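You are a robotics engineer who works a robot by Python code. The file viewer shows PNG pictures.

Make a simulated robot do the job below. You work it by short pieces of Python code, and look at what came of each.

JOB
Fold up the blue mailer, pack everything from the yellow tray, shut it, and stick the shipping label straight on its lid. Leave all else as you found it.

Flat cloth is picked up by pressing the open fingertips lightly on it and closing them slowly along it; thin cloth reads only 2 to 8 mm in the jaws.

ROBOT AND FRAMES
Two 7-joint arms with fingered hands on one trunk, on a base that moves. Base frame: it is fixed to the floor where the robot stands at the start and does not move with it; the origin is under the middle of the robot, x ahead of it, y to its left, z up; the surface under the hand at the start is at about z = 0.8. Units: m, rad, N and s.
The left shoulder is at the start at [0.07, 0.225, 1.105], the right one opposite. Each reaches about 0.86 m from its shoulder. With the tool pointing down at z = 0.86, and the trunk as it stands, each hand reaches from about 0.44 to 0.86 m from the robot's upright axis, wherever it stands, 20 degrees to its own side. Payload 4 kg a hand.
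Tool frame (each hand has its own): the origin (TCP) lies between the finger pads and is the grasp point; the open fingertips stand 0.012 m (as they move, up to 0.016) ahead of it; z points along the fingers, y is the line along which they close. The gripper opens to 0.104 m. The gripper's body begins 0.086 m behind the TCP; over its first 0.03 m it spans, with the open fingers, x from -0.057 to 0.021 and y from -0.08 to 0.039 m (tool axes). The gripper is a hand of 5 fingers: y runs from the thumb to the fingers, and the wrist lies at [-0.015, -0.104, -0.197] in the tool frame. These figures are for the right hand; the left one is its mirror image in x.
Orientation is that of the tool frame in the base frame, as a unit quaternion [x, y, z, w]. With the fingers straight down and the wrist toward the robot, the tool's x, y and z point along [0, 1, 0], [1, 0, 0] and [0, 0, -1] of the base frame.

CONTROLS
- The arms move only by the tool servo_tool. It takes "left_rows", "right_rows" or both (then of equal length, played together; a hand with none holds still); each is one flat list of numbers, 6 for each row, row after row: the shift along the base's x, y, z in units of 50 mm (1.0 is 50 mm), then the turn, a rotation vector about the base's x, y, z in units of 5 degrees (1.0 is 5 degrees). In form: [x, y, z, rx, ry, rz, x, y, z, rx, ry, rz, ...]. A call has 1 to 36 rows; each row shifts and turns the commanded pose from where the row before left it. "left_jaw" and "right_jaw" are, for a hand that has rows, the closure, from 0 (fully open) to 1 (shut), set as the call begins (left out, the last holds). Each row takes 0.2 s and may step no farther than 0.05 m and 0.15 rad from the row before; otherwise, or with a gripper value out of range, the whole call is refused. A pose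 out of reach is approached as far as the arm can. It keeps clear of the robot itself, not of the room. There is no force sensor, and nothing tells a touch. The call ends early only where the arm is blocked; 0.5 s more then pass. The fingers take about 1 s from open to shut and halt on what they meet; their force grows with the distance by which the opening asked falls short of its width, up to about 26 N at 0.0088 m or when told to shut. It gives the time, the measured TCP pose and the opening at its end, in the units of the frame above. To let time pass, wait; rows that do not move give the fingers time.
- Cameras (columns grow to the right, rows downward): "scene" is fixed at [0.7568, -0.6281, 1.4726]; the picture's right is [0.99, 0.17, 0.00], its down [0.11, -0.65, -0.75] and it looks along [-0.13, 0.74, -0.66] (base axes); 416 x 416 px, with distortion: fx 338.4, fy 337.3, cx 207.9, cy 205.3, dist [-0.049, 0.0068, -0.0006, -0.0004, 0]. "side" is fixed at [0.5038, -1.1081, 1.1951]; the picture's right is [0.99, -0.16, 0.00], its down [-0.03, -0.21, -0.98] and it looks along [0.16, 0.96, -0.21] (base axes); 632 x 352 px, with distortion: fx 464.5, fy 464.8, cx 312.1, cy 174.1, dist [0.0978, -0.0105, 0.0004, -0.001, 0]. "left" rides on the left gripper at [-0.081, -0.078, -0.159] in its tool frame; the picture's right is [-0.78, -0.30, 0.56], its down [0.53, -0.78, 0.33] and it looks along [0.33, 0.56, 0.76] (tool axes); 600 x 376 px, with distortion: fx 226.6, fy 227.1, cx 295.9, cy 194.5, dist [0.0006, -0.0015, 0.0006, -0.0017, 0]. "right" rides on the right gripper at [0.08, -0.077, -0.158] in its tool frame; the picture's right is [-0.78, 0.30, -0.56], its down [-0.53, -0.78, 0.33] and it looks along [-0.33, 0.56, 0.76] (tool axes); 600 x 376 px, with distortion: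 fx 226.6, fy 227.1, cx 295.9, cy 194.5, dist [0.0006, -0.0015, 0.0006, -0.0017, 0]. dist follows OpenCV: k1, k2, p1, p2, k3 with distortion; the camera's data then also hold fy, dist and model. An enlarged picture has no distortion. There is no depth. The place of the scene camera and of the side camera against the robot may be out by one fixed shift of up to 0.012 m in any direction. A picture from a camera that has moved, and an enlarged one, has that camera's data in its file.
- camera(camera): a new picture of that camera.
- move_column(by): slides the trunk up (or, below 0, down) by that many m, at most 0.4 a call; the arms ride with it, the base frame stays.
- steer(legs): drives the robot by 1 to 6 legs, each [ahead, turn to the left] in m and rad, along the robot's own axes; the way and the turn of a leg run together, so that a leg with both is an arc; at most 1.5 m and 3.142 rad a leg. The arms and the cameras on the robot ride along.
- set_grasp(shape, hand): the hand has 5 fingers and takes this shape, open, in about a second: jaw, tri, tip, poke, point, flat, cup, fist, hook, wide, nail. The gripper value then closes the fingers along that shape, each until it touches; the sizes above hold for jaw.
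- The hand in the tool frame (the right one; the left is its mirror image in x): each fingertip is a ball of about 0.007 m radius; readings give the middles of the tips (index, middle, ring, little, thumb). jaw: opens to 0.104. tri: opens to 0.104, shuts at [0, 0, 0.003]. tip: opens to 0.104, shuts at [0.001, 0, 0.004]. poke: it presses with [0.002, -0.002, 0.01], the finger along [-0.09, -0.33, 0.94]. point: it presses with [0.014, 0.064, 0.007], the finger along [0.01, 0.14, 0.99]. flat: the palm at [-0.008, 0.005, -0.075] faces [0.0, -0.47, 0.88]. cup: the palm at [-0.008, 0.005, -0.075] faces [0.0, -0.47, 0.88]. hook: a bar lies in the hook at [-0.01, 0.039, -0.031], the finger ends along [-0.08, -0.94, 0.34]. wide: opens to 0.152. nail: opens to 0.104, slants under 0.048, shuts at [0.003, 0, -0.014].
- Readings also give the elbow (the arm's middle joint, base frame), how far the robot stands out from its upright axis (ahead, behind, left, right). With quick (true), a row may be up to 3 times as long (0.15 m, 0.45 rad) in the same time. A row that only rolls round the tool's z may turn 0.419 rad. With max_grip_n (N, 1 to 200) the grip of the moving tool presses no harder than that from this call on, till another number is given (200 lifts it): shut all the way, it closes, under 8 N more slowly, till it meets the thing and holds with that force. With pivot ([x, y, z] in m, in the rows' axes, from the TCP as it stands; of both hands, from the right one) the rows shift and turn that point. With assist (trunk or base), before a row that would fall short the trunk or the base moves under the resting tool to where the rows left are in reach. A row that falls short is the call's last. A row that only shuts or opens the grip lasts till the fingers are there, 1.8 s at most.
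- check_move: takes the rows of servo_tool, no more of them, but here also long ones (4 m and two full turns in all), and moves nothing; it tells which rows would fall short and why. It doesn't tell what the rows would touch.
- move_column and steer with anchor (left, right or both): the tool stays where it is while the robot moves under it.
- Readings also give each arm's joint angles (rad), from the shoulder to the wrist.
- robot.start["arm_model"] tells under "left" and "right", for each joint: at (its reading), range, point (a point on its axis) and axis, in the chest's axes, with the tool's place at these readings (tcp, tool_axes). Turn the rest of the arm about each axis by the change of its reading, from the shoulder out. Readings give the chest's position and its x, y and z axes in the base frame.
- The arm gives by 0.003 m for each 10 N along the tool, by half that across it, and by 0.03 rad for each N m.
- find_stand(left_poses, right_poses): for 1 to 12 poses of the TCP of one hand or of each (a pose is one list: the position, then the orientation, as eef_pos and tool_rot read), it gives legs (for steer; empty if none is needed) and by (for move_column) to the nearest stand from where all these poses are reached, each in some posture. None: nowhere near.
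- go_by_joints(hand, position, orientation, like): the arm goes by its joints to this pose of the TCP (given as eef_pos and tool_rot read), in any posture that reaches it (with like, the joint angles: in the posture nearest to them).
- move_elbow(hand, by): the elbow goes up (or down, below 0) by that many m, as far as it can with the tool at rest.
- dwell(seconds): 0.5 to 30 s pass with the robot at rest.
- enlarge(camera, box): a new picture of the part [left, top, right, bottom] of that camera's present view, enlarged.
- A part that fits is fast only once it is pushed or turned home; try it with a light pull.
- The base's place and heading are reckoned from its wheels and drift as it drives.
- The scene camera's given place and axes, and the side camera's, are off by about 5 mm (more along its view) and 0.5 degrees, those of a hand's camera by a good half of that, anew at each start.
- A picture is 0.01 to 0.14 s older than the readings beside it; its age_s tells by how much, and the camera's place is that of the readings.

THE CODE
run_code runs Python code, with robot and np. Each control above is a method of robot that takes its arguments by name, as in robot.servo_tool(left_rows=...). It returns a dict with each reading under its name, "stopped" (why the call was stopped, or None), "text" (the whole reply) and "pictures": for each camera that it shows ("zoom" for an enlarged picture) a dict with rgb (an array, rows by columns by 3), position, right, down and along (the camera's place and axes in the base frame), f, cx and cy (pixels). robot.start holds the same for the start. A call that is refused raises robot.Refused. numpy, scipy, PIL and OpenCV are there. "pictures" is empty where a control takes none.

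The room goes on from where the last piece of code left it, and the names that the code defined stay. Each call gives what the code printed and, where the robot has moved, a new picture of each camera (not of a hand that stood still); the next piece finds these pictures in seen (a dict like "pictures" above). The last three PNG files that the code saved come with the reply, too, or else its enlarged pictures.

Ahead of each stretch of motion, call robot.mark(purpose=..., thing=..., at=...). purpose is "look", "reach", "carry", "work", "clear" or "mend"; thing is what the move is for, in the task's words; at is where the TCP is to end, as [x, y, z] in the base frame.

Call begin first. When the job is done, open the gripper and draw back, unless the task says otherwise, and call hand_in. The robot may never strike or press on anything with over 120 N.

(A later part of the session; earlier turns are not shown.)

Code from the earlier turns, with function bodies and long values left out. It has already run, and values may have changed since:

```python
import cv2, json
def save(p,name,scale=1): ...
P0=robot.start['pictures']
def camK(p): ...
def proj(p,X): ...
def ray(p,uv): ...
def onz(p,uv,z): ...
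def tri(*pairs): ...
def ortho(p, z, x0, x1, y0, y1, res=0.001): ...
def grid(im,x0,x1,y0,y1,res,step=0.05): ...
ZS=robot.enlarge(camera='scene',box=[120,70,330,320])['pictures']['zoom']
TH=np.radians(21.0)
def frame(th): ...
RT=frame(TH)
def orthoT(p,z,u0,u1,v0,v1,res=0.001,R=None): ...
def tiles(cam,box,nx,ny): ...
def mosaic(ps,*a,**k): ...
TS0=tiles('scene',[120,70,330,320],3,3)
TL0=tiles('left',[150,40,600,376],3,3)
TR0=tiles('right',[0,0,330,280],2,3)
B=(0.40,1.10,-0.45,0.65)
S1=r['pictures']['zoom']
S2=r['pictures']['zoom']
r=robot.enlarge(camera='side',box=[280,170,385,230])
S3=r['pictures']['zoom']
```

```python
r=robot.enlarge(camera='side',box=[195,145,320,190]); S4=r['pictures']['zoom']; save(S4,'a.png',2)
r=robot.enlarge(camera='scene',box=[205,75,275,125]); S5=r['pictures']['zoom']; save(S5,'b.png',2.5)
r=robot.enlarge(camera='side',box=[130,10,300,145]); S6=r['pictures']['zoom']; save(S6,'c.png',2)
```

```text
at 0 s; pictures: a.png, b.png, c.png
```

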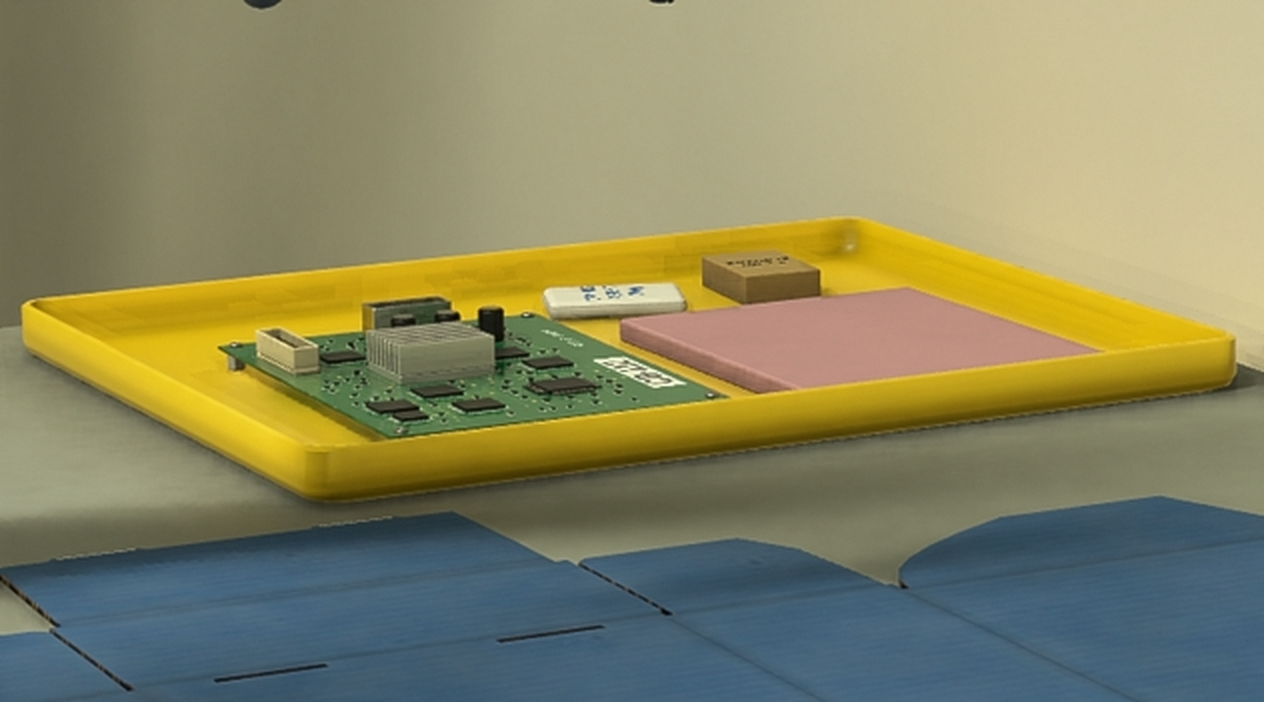

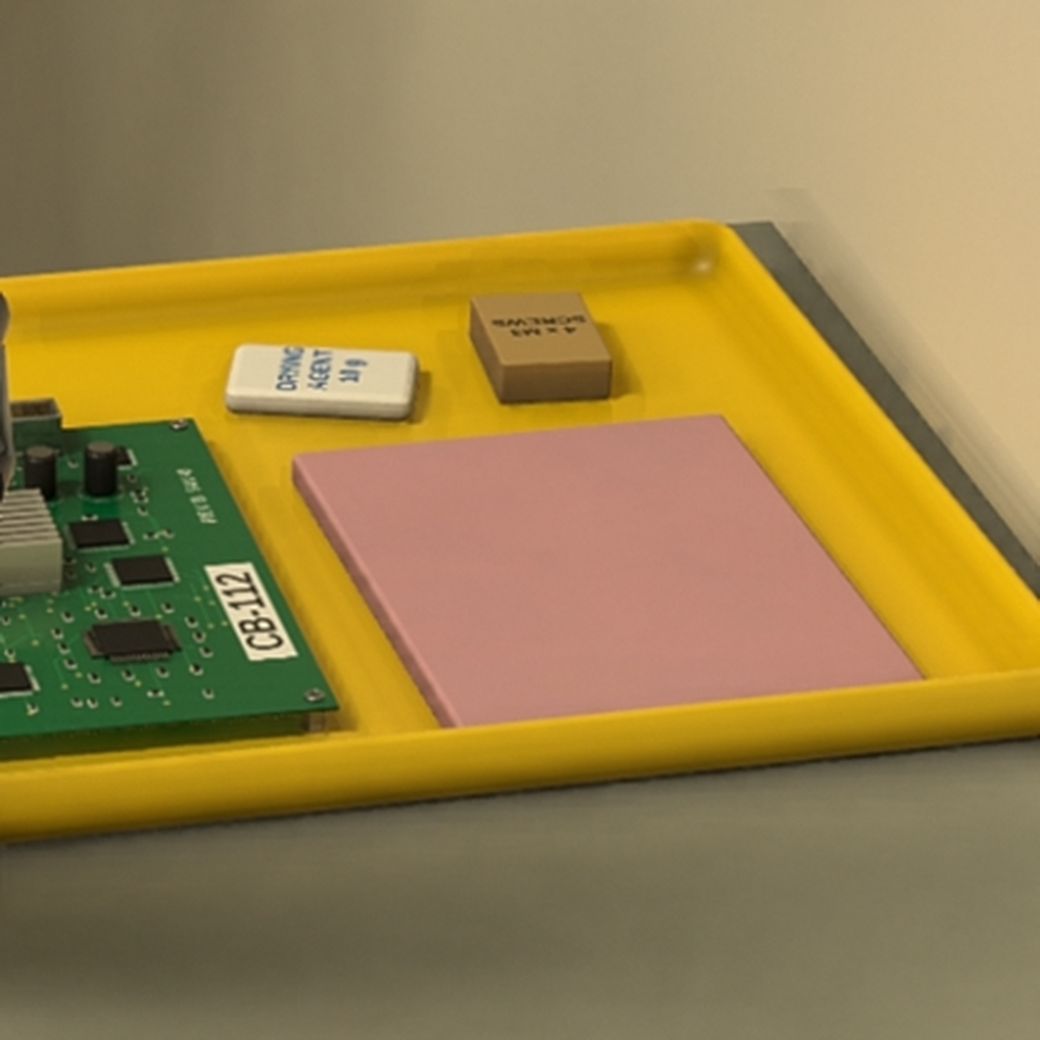

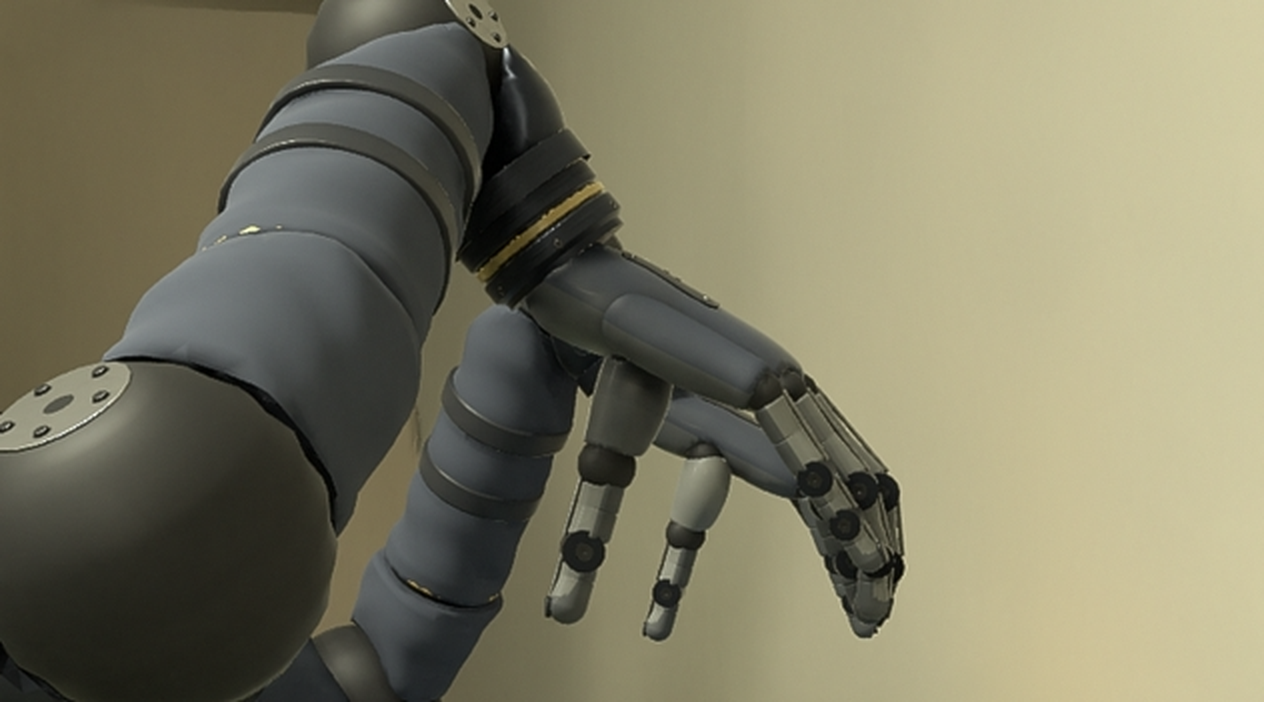

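```python
r=robot.enlarge(camera='side',box=[195,85,275,140]); S7=r['pictures']['zoom']; save(S7,'a.png',2)
r=robot.enlarge(camera='right',box=[245,265,345,328]); S8=r['pictures']['zoom']; save(S8,'b.png',2)
r=robot.enlarge(camera='right',box=[285,150,385,213]); S9=r['pictures']['zoom']; save(S9,'c.png',2)
```

```text
at 0 s; pictures: a.png, b.png, c.png
```

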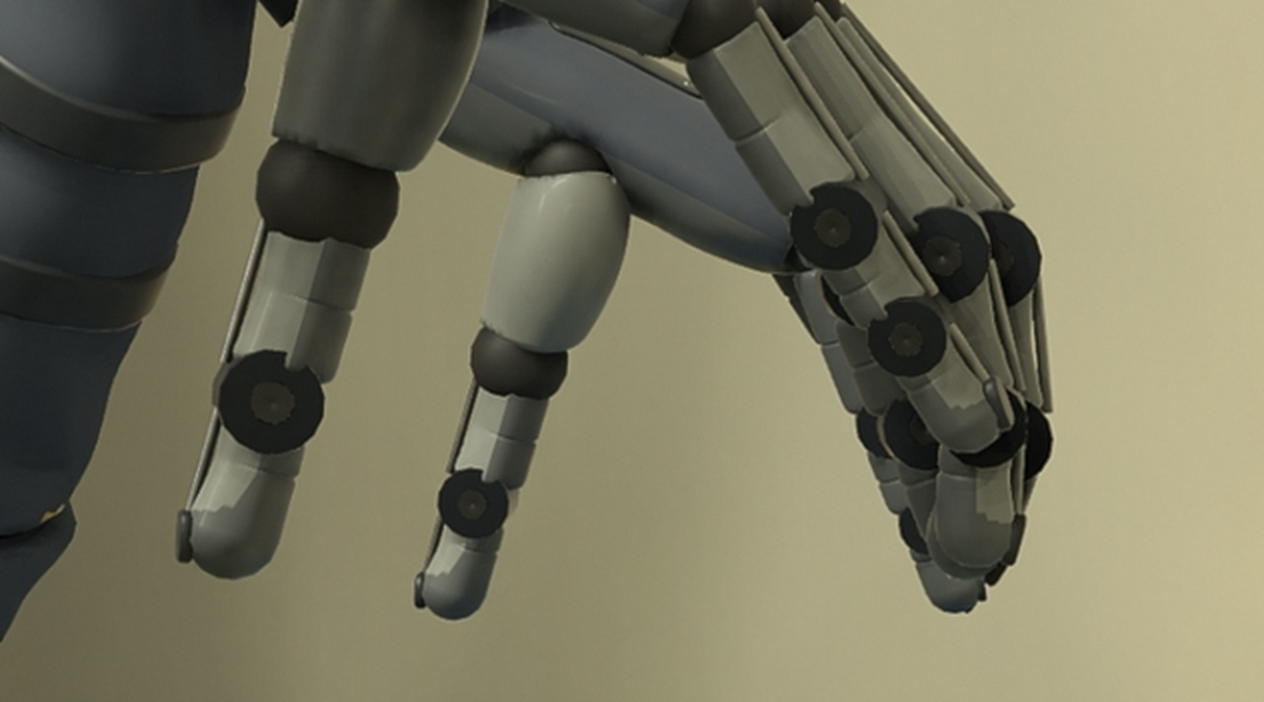

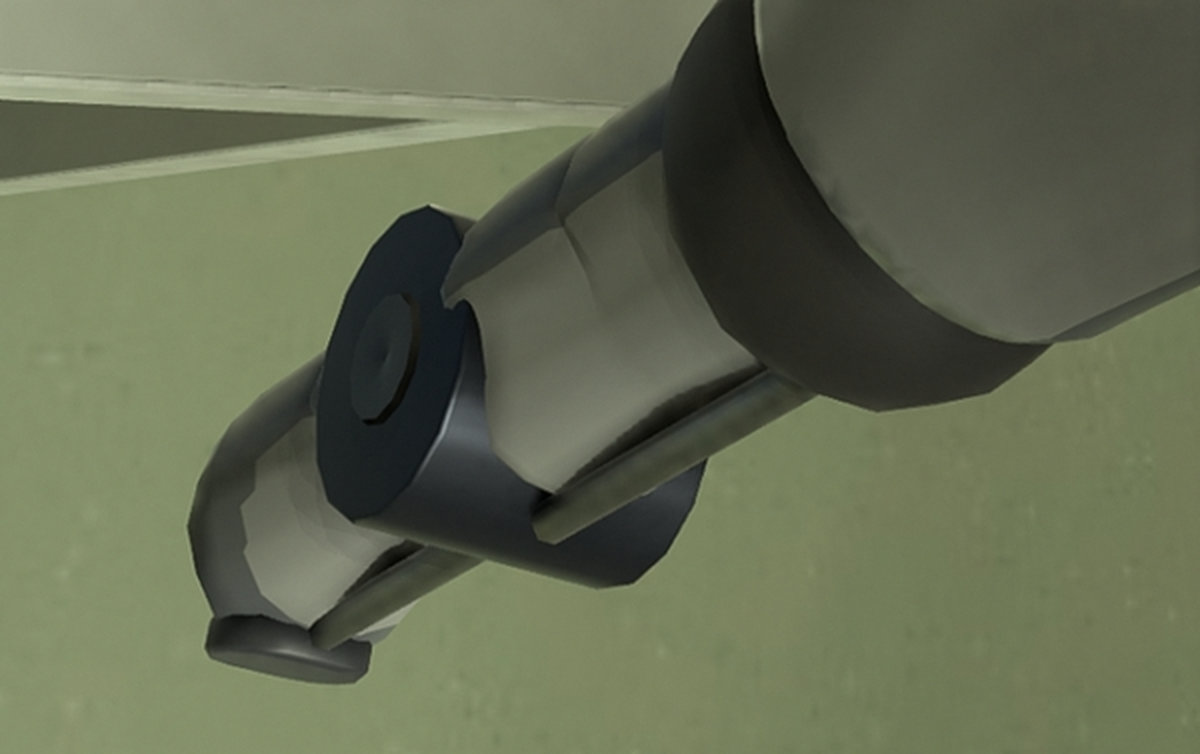

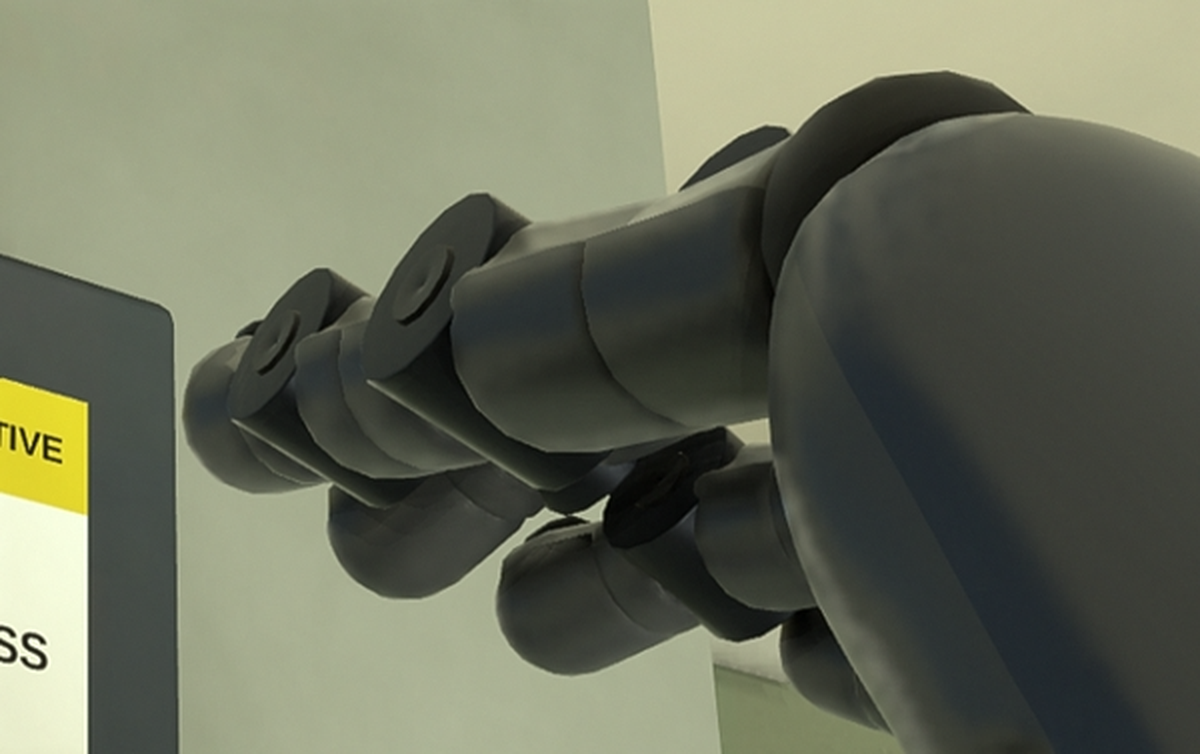

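```python
from scipy.optimize import least_squares
from scipy.spatial.transform import Rotation as Rot
def o2w(c,r,B=(0.40,1.10,-0.45,0.65),res=0.0008,z=0.8):
    return RT@np.array([B[1]-r*res,B[3]-c*res,z])
obs={
 'scene':{'rb0':(905,555),'rb1':(905,601),'rf0':(904,675),'rf1':(904,722),'lb0':(578,552),'lb1':(578,599),'lf0':(577,673),'lf1':(577,719),'rib':(1132,534),'rif':(1131,745),'lib':(348,528),'dr1':(995,322),'dl0':(490,234),'erb':(1018,441),'erf':(1016,835),'lidr':(904,197)},
 'left':{'rb0':(914,544),'rb1':(914,590),'rf0':(913,663),'rf1':(913,709),'lb0':(595,544),'lb1':(595,590),'lf0':(595,663),'lf1':(595,709),'rib':(1139,521),'lib':(372,521),'dr0':(1003,228),'dr1':(1003,313),'dl0':(507,229),'erb':(1026,432),'lidr':(910,187)},
 'right':{'rb0':(923,555),'rb1':(923,600),'rf0':(923,671),'rf1':(923,716),'rib':(1142,532),'rif':(1142,738),'dr0':(1009,249),'dr1':(1008,332),'erb':(1032,445),'erf':(1031,826),'lidr':(919,210)}}
rays={c:{k:(o2w(*v)-P0[c]['position']) for k,v in d.items()} for c,d in obs.items()}
so={'rb0':(S2,(658,193)),'rb1':(S2,(545,212)),'rf0':(S2,(352,246)),'rf1':(S2,(228,266)),'lb0':(S1,(951,147)),'lb1':(S1,(849,161)),'lf0':(S1,(677,185)),'lf1':(S1,(568,200)),'rif':(S1,(1096,632)),'lib':(S1,(803,35)),'erf':(S1,(678,571)),'dr1':(S3,(920,478)),'dl0':(S3,(367,138))}
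rays['side']={k:ray(p,((u-0.5)/2,(v-0.5)/2))[1] for k,(p,(u,v)) in so.items()}
names=sorted({k for d in rays.values() for k in d}); cams=['scene','side','left','right']
X0={}
for k in names:
    c=[c for c in cams if k in rays[c]][0]; o=P0[c]['position']; v=rays[c][k]; X0[k]=o+v*(0.8-o[2])/v[2]
def resid(x):
    z=x[0]; cp=x[1:25].reshape(4,6); pts=x[25:].reshape(-1,2); r=[]
    for i,c in enumerate(cams):
        o=P0[c]['position']+cp[i,:3]; R=Rot.from_rotvec(cp[i,3:]).as_matrix()
        for k,v in rays[c].items():
            X=np.r_[pts[names.index(k)],z]; v=R@v/np.linalg.norm(v); d=X-o
            r+=list((d-v*(d@v))/0.0007)
        s=(0.007,0.005) if i<2 else (0.002,0.003)
        r+=list(cp[i,:3]/s[0])+list(cp[i,3:]/s[1])
    return np.array(r)
x0=np.r_[0.8,np.zeros(24),np.array([X0[k][:2] for k in names]).ravel()]
s=least_squares(resid,x0); x=s.x
cov=np.linalg.inv(s.jac.T@s.jac)
print('z',x[0],np.sqrt(cov[0,0]),'cost',s.cost); print(np.round(x[1:25].reshape(4,6),4))
for k,p in zip(names,x[25:].reshape(-1,2)): print(k,np.round(RT.T@np.r_[p,x[0]],4))
```

```text
z 0.7959760571603987 0.0025192652516257065 cost 18.587143584173084
[[ 0.0077  0.0071 -0.0067 -0.0057 -0.0045  0.003 ]
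 [ 0.002  -0.0048 -0.0045  0.0016  0.0011 -0.001 ]
 [ 0.0008 -0.0018 -0.003  -0.0003  0.0045 -0.0007]
 [-0.0016  0.0016  0.0039  0.0045 -0.0031 -0.0009]]
dl0 [0.9147 0.2424 0.796 ]
dr0 [ 0.9145 -0.1535  0.796 ]
dr1 [ 0.847  -0.1531  0.796 ]
erb [ 0.753  -0.1722  0.796 ]
erf [ 0.4417 -0.1714  0.796 ]
lb0 [0.6637 0.1726 0.796 ]
lb1 [0.627  0.1725 0.796 ]
lf0 [0.5683 0.1728 0.796 ]
lf1 [0.5318 0.1728 0.796 ]
lib [0.682  0.3512 0.796 ]
lidr [ 0.947  -0.0797  0.796 ]
rb0 [ 0.663  -0.0829  0.796 ]
rb1 [ 0.6265 -0.083   0.796 ]
rf0 [ 0.568  -0.0827  0.796 ]
rf1 [ 0.5312 -0.0827  0.796 ]
rib [ 0.6809 -0.2619  0.796 ]
rif [ 0.5131 -0.2616  0.796 ]
at 0 s; pictures: none, as the robot has not moved
```

```python
corr={c:x[1:25].reshape(4,6)[i].copy() for i,c in enumerate(cams)}
def fixcam(p,c):
    q=dict(p); R=Rot.from_rotvec(corr[c][3:]).as_matrix()
    q['position']=p['position']+corr[c][:3]
    for k in ('right','down','along'): q[k]=R@p[k]
    return q
st=robot.start
Rr=Rot.from_quat(st['right_tool_rot']).as_matrix(); pr=np.array(st['right_eef_pos'])
def tool_pt(p,uv,xt):
    o,v=ray(fixcam(p,'side'),((uv[0]-.5)/2,(uv[1]-.5)/2)); o=Rr.T@(o-pr); v=Rr.T@v
    return np.round(o+v*(xt-o[0])/v[0],4)
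for n,p,uv,xt in [('th tip',S7,(235,535),0),('th ip',S7,(272,402),-0.008),('th mcp',S7,(328,190),0),('th base',S6,(634,375),0),('lit mcp',S6,(768,385),-0.045),('lit pip',S7,(833,227),-0.052),('lit dip',S7,(906,339),-0.051),('lit tip',S7,(960,412),-0.043),('ring pip',S7,(943,257),-0.036),('mid pip',S7,(995,257),-0.019),('ring tip',S7,(975,528),-0.028),('ring mcp',S6,(790,380),-0.028),('ringA',S6,(478,275),-0.015),('ringB',S6,(603,188),-0.015),('palm0',S6,(575,290),-0.015),('palmtop',S6,(615,245),-0.015),('palmbot',S6,(530,315),-0.015),('wrist',S6,(470,25),-0.015),('fore1',S6,(300,140),-0.1)]:
    print(n,tool_pt(p,uv,xt))
r=robot.enlarge(camera='scene',box=[0,20,170,200]); save(r['pictures']['zoom'],'a.png',2.5)
r=robot.enlarge(camera='scene',box=[110,0,230,120]); save(r['pictures']['zoom'],'b.png',2.5)
r=robot.enlarge(camera='side',box=[0,0,300,200]); save(r['pictures']['zoom'],'c.png',2)
```

```text
th tip [ 0.     -0.0562  0.0095]
th ip [-0.008  -0.0487 -0.0127]
th mcp [ 0.     -0.0387 -0.0461]
th base [ 0.     -0.0267 -0.0807]
lit mcp [-0.045   0.0245 -0.0775]
lit pip [-0.052   0.0406 -0.0422]
lit dip [-0.051   0.0515 -0.0246]
lit tip [-0.043   0.06   -0.0124]
ring pip [-0.036   0.0583 -0.0363]
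mid pip [-0.019   0.0675 -0.0351]
ring tip [-0.028   0.0627  0.0078]
ring mcp [-0.028   0.0332 -0.0789]
ringA [-0.015  -0.0825 -0.1185]
ringB [-0.015  -0.0345 -0.1506]
palm0 [-0.015  -0.0468 -0.1129]
palmtop [-0.015  -0.031  -0.1296]
palmbot [-0.015  -0.064  -0.1036]
wrist [-0.015  -0.0801 -0.2089]
fore1 [-0.1    -0.1304 -0.1612]
at 0 s; pictures: a.png, b.png, c.png
```

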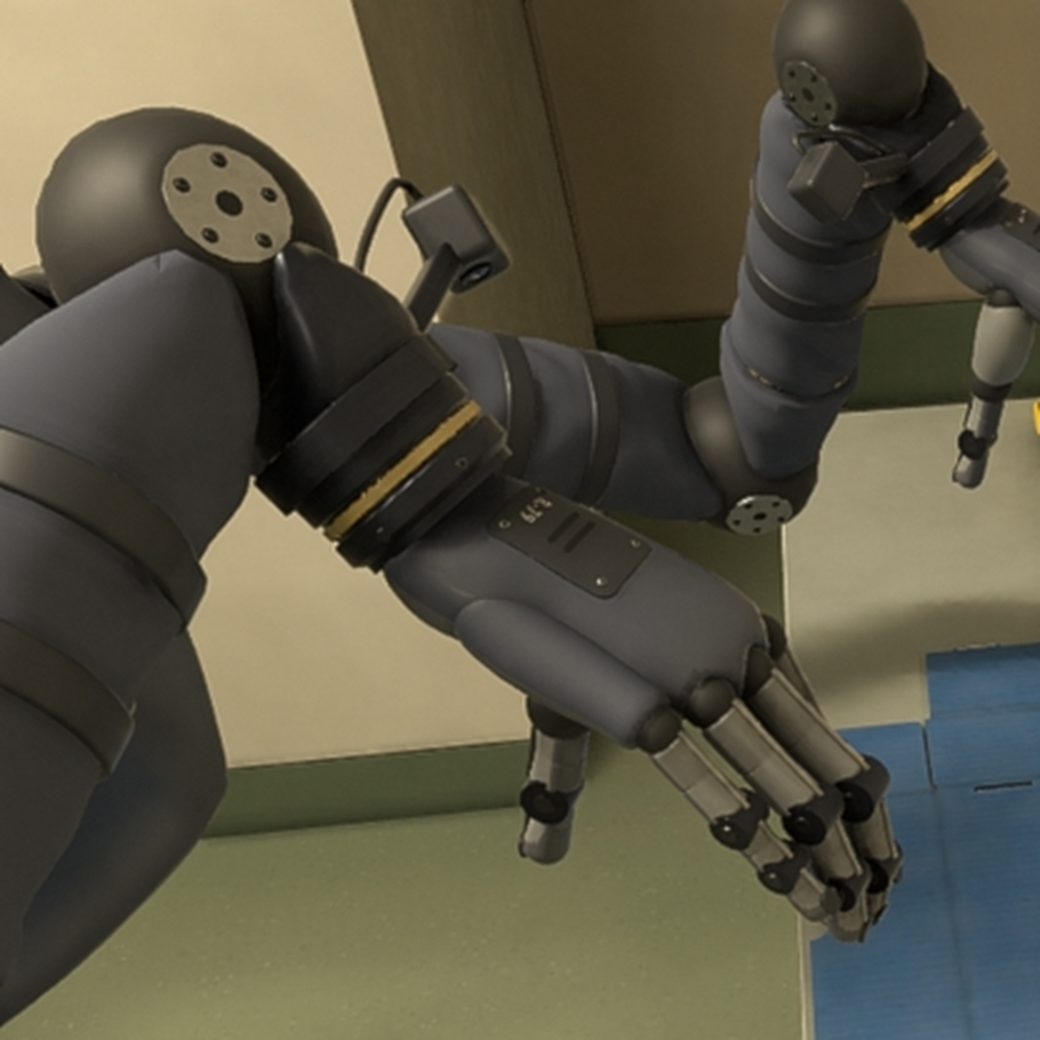

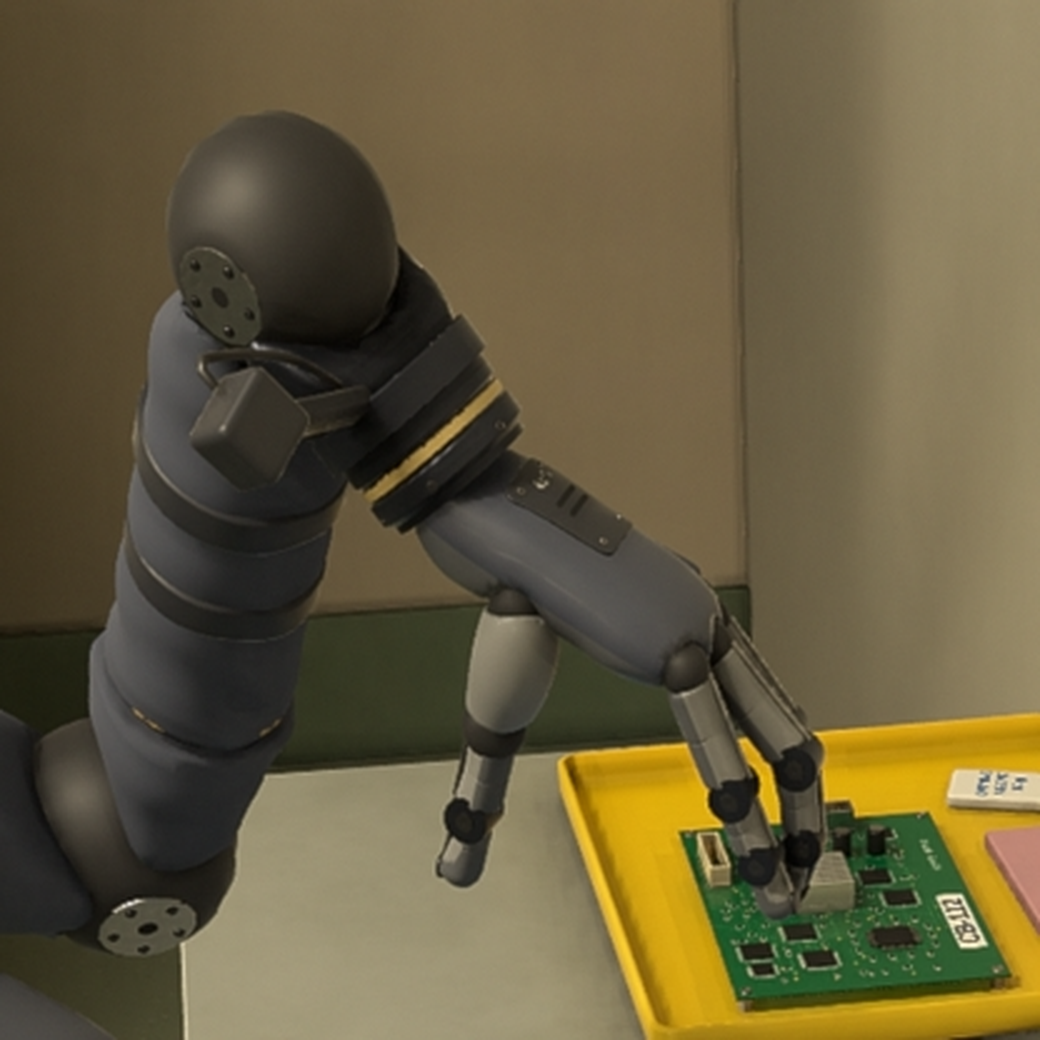

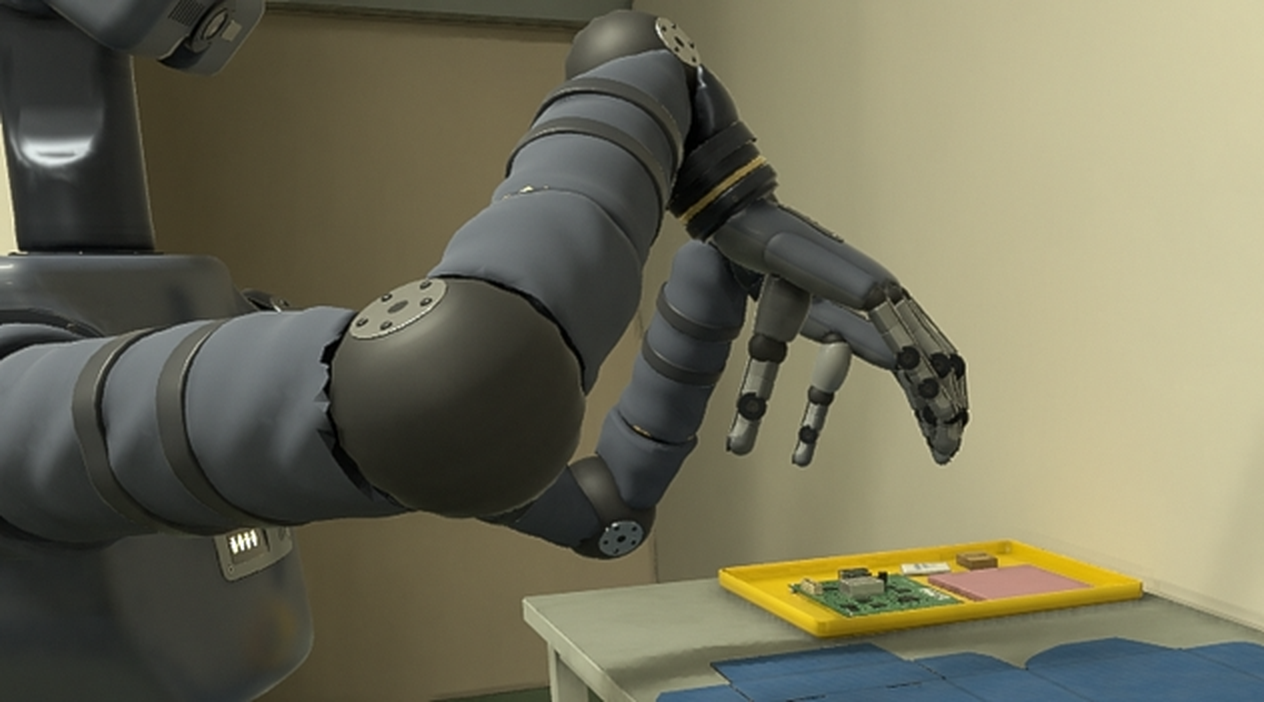

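```python
def tips_w(st,h):
    R=Rot.from_quat(st[h+'_tool_rot']).as_matrix(); return np.array(st[h+'_eef_pos'])+np.array(st[h+'_fingertips'])@R.T
def draw_tips(p,st,sc=2,hands=('left','right')):
    im=cv2.resize(p['rgb'],None,fx=sc,fy=sc,interpolation=cv2.INTER_CUBIC)
    for h in hands:
        for X in tips_w(st,h):
            uv=proj(p,X)
            if np.isnan(uv).any() or abs(uv).max()>5000: continue
            d=(X-p['position'])@p['along']
            cv2.circle(im,tuple(int(round(a*sc+(sc-1)/2)) for a in uv),int(0.007*p['f']/d*sc),(255,0,0),1)
    return im
A1=robot.enlarge(camera='scene',box=[70,125,160,190])['pictures']['zoom']
A2=robot.enlarge(camera='scene',box=[150,60,225,115])['pictures']['zoom']
A3=robot.enlarge(camera='left',box=[240,150,350,330])['pictures']['zoom']
A4=robot.enlarge(camera='right',box=[245,150,360,330])['pictures']['zoom']
save(np.hstack([draw_tips(A1,st),draw_tips(A2,st)]),'a.png')
save(np.vstack([draw_tips(A3,st),draw_tips(A4,st)]),'b.png')
save(draw_tips(S7,st),'c.png')
```

```text
at 0 s; pictures: a.png, b.png, c.png
```

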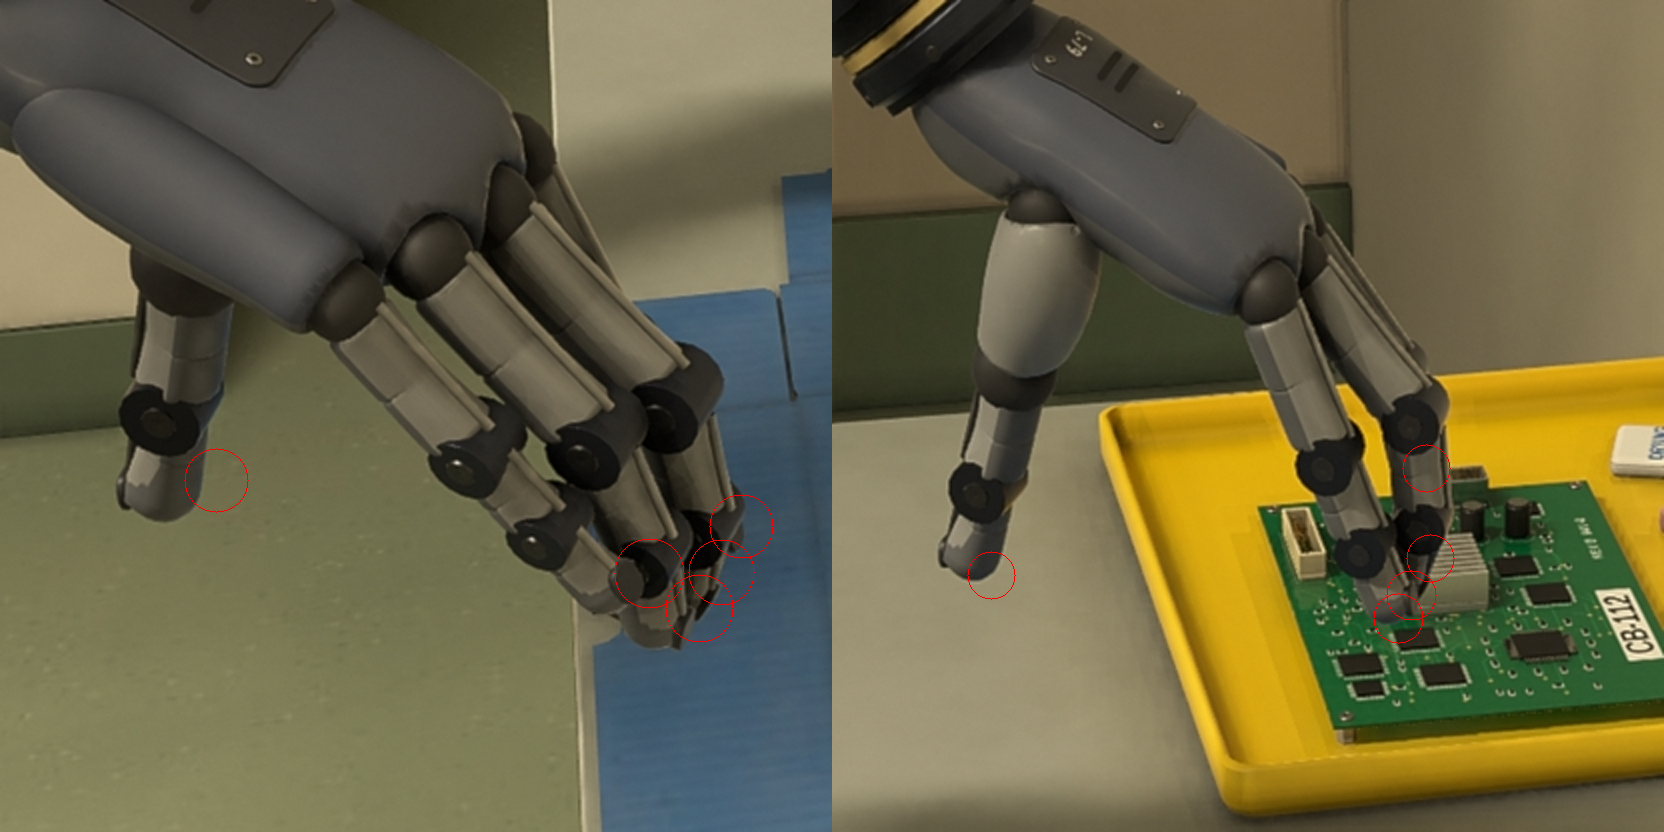

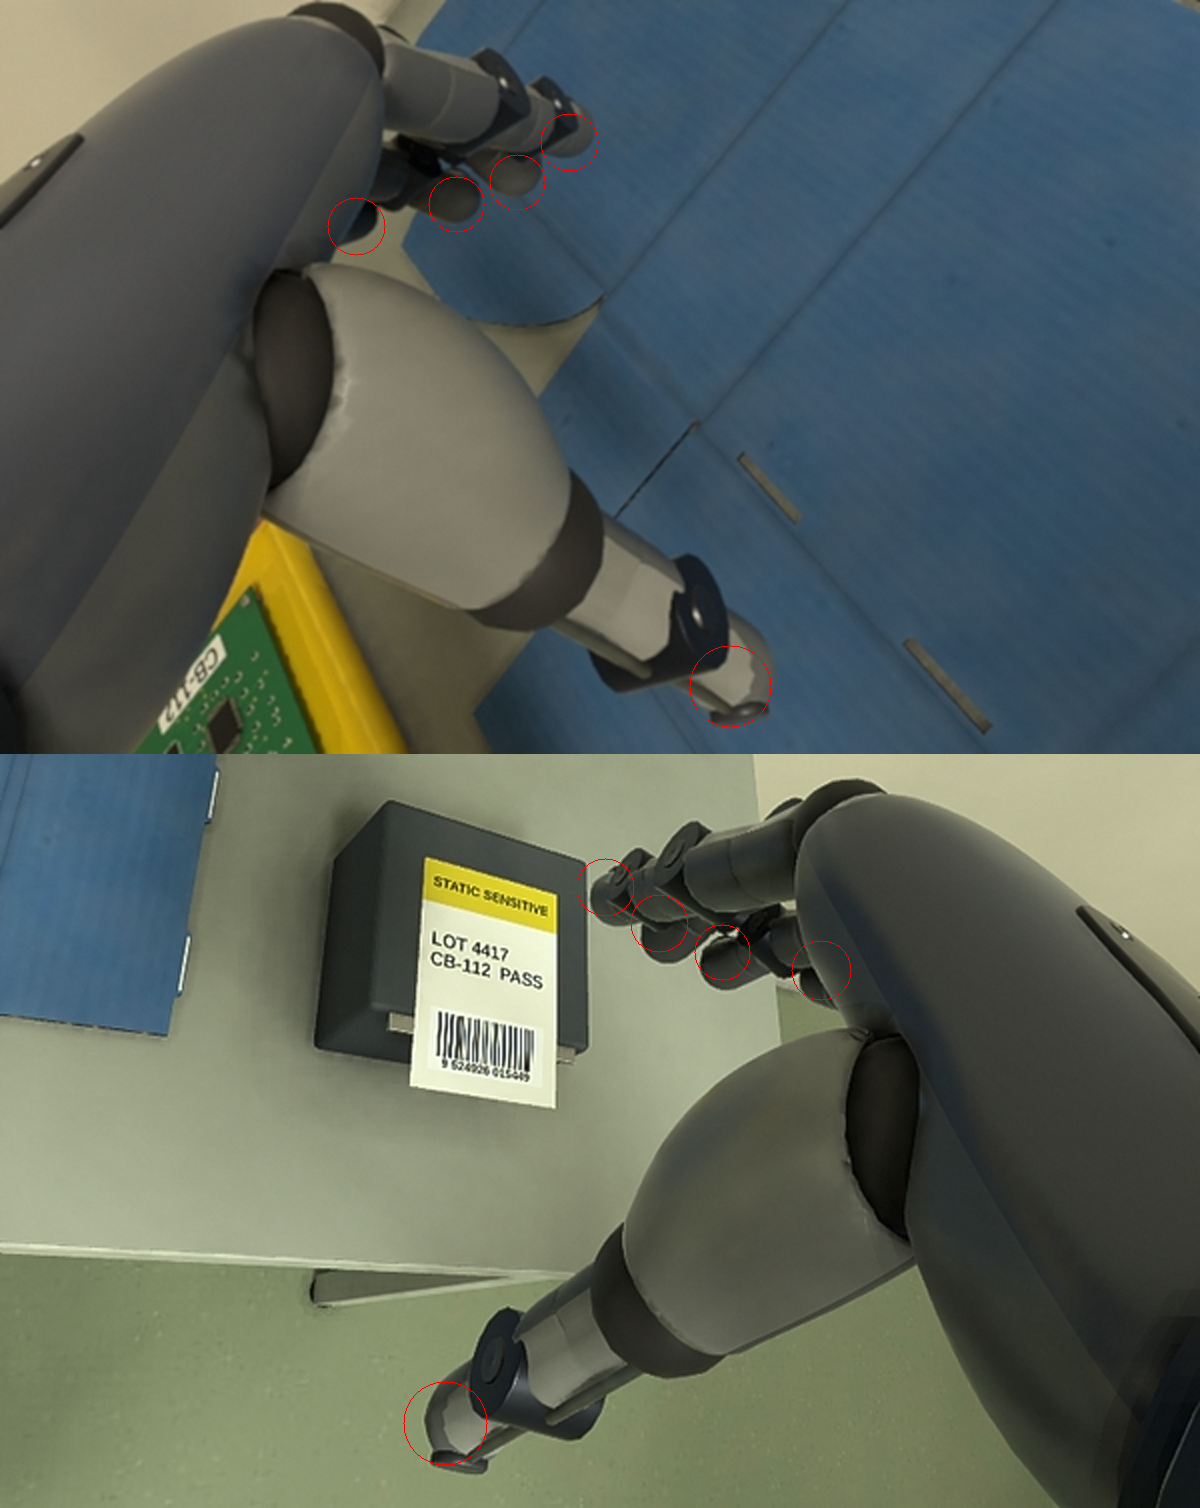

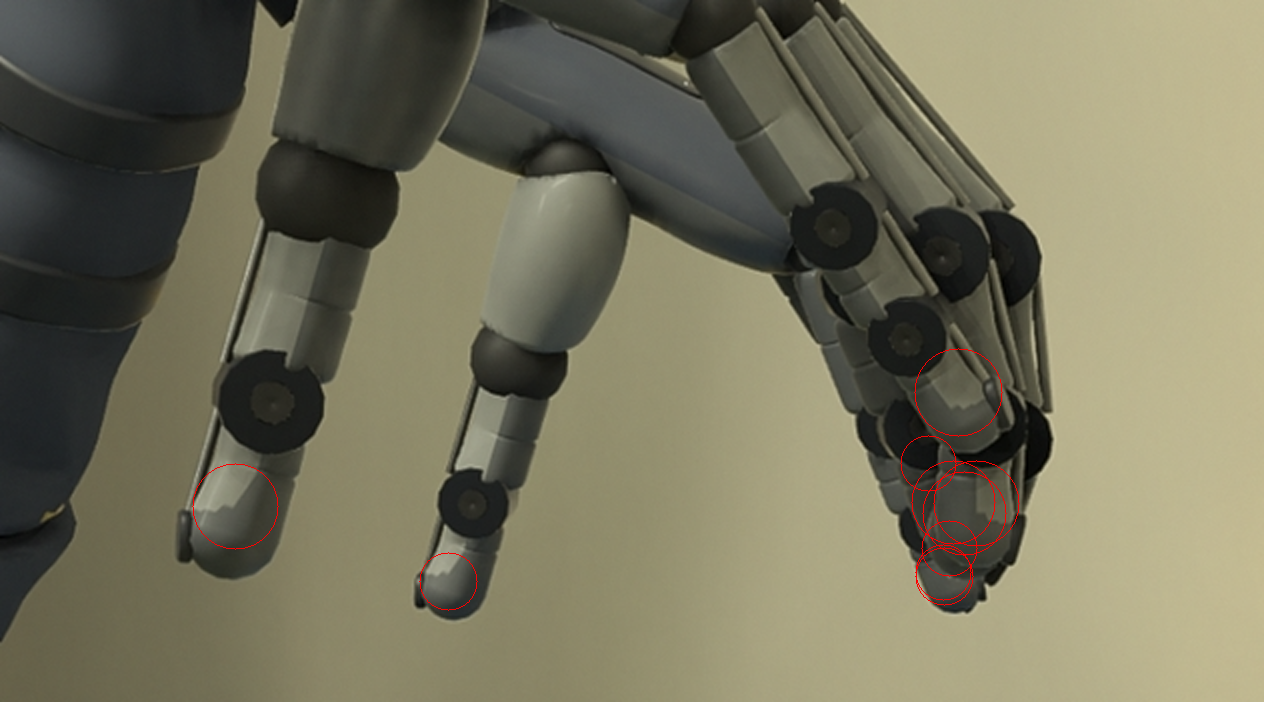

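```python
TL,TR=tips_w(st,'left'),tips_w(st,'right')
def h2(uv,ox=0,oy=0): return ((uv[0]-ox-.5)/2,(uv[1]-oy-.5)/2)
tipobs=[('scene',A1,h2((164,485)),TR[4]),('scene',A1,h2((603,584)),TR[3]),('scene',A1,h2((655,616)),TR[2]),
('scene',A2,h2((972,555),832),TL[4]),('scene',A2,h2((1388,600),832),TL[0]),
('side',S7,h2((234,535)),TR[4]),('side',S7,h2((958,410)),TR[3]),('side',S7,h2((975,528)),TR[2]),('side',S7,h2((455,588)),TL[4]),('side',S7,h2((948,584)),TL[0]),
('left',A3,h2((568,133)),TL[0]),('left',A3,h2((517,172)),TL[1]),('left',A3,h2((456,198)),TL[2]),('left',A3,h2((733,665)),TL[4]),
('right',A4,h2((615,900),0,754),TR[0]),('right',A4,h2((666,937),0,754),TR[1]),('right',A4,h2((727,964),0,754),TR[2]),('right',A4,h2((463,1417),0,754),TR[4])]
tiprays=[(c,ray(p,uv)[1],X) for c,p,uv,X in tipobs]
def resid2(x):
    r=list(resid(x)); cp=x[1:25].reshape(4,6)
    for c,v,X in tiprays:
        i=cams.index(c); o=P0[c]['position']+cp[i,:3]; v=Rot.from_rotvec(cp[i,3:]).as_matrix()@v; d=X-o
        r+=list((d-v*(d@v))/0.0013)
    return np.array(r)
s=least_squares(resid2,x); x=s.x
cov=np.linalg.inv(s.jac.T@s.jac)
print('z',x[0],np.sqrt(cov[0,0]),'cost',s.cost); print(np.round(x[1:25].reshape(4,6),4))
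for k,p in zip(names,x[25:].reshape(-1,2)): print(k,np.round(RT.T@np.r_[p,x[0]],4))
corr={c:x[1:25].reshape(4,6)[i].copy() for i,c in enumerate(cams)}
print(np.round(resid2(x)[-len(tiprays)*3:].reshape(-1,3)*1.3,1))
```

```text
z 0.8029182568205269 0.0009356318628908309 cost 34.09063794325562
[[ 0.005   0.017  -0.0031 -0.0074 -0.0039  0.0055]
 [ 0.0014  0.0051  0.0023  0.0001  0.0009  0.0012]
 [-0.0018  0.0003  0.0008 -0.0006  0.0044  0.0012]
 [-0.0034  0.0047  0.006   0.0077 -0.0034  0.0009]]
dl0 [0.9092 0.2445 0.8029]
dr0 [ 0.9098 -0.148   0.8029]
dr1 [ 0.8432 -0.1478  0.8029]
erb [ 0.7497 -0.1668  0.8029]
erf [ 0.4408 -0.1665  0.8029]
lb0 [0.6602 0.1749 0.8029]
lb1 [0.6238 0.1748 0.8029]
lf0 [0.5656 0.175  0.8029]
lf1 [0.5294 0.1749 0.8029]
lib [0.6779 0.352  0.8029]
lidr [ 0.942  -0.0748  0.8029]
rb0 [ 0.6602 -0.0785  0.8029]
rb1 [ 0.624  -0.0787  0.8029]
rf0 [ 0.566  -0.0784  0.8029]
rf1 [ 0.5294 -0.0785  0.8029]
rib [ 0.6783 -0.2559  0.8029]
rif [ 0.5119 -0.2558  0.8029]
[[ 0.4  0.8  0.7]
 [-0.   0.4  0.5]
 [ 0.3  0.2  0.1]
 [-0.3 -0.1  0.1]
 [-1.3 -0.3  0. ]
 [-0.2  0.2  1.7]
 [ 0.1 -0.  -0.1]
 [ 0.4  0.1  1.1]
 [-1.5 -0.2 -1.3]
 [-0.2 -0.1 -0.9]
 [-0.   0.1  0. ]
 [-0.1  0.5  0.2]
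 [ 0.7 -0.2  0.4]
 [-0.2  1.1  0.5]
 [-0.3  0.2 -0.4]
 [ 0.3  0.3  0.1]
 [ 0.   0.1 -0.1]
 [ 0.1 -0.3  0.1]]
at 0 s; pictures: none, as the robot has not moved
```

```python
B=(0.40,0.80,-0.28,0.12)
save(grid(mosaic([fixcam(p,'left') for p in TL0],0.803,*B,res=0.0004),*B,0.0004),'a.png')
save(grid(mosaic([fixcam(p,'right') for p in TR0],0.803,*B,res=0.0004),*B,0.0004),'b.png')
B=(0.70,1.10,-0.28,0.28)
save(grid(mosaic([fixcam(p,'left') for p in TL0],0.803,*B,res=0.0004),*B,0.0004),'c.png')
# dispenser and label
def Tt(X): return np.round(RT.T@X,4)
fs=lambda p:fixcam(p,'side'); fr=lambda p:fixcam(p,'right')
for n,a,b in [('lab near-left',(501,316),(411,1086)),('lab near-right',(667,423),(555,1107)),('lab far-left',(960,230),(425,857)),('lab far-right',(1144,325),(557,894)),('disp far-left top',(1010,198),(390,800)),('disp near-left bottom',(603,583),(315,1048))]:
    X,e=tri((fs(S2),h2(a)),(fr(A4),h2(b,0,754))); print(n,Tt(X),np.round(e,4))
```

```text
lab near-left [ 0.4843 -0.3463  0.8752] [0.0004 0.0004]
lab near-right [ 0.4849 -0.4216  0.8747] [0.0004 0.0004]
lab far-left [ 0.5986 -0.3457  0.8757] [0. 0.]
lab far-right [ 0.5987 -0.4217  0.8758] [0.0004 0.0004]
disp far-left top [ 0.6246 -0.3258  0.8741] [0.0005 0.0005]
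disp near-left bottom [ 0.5178 -0.3258  0.8006] [0.0003 0.0003]
at 0 s; pictures: a.png, b.png, c.png
```

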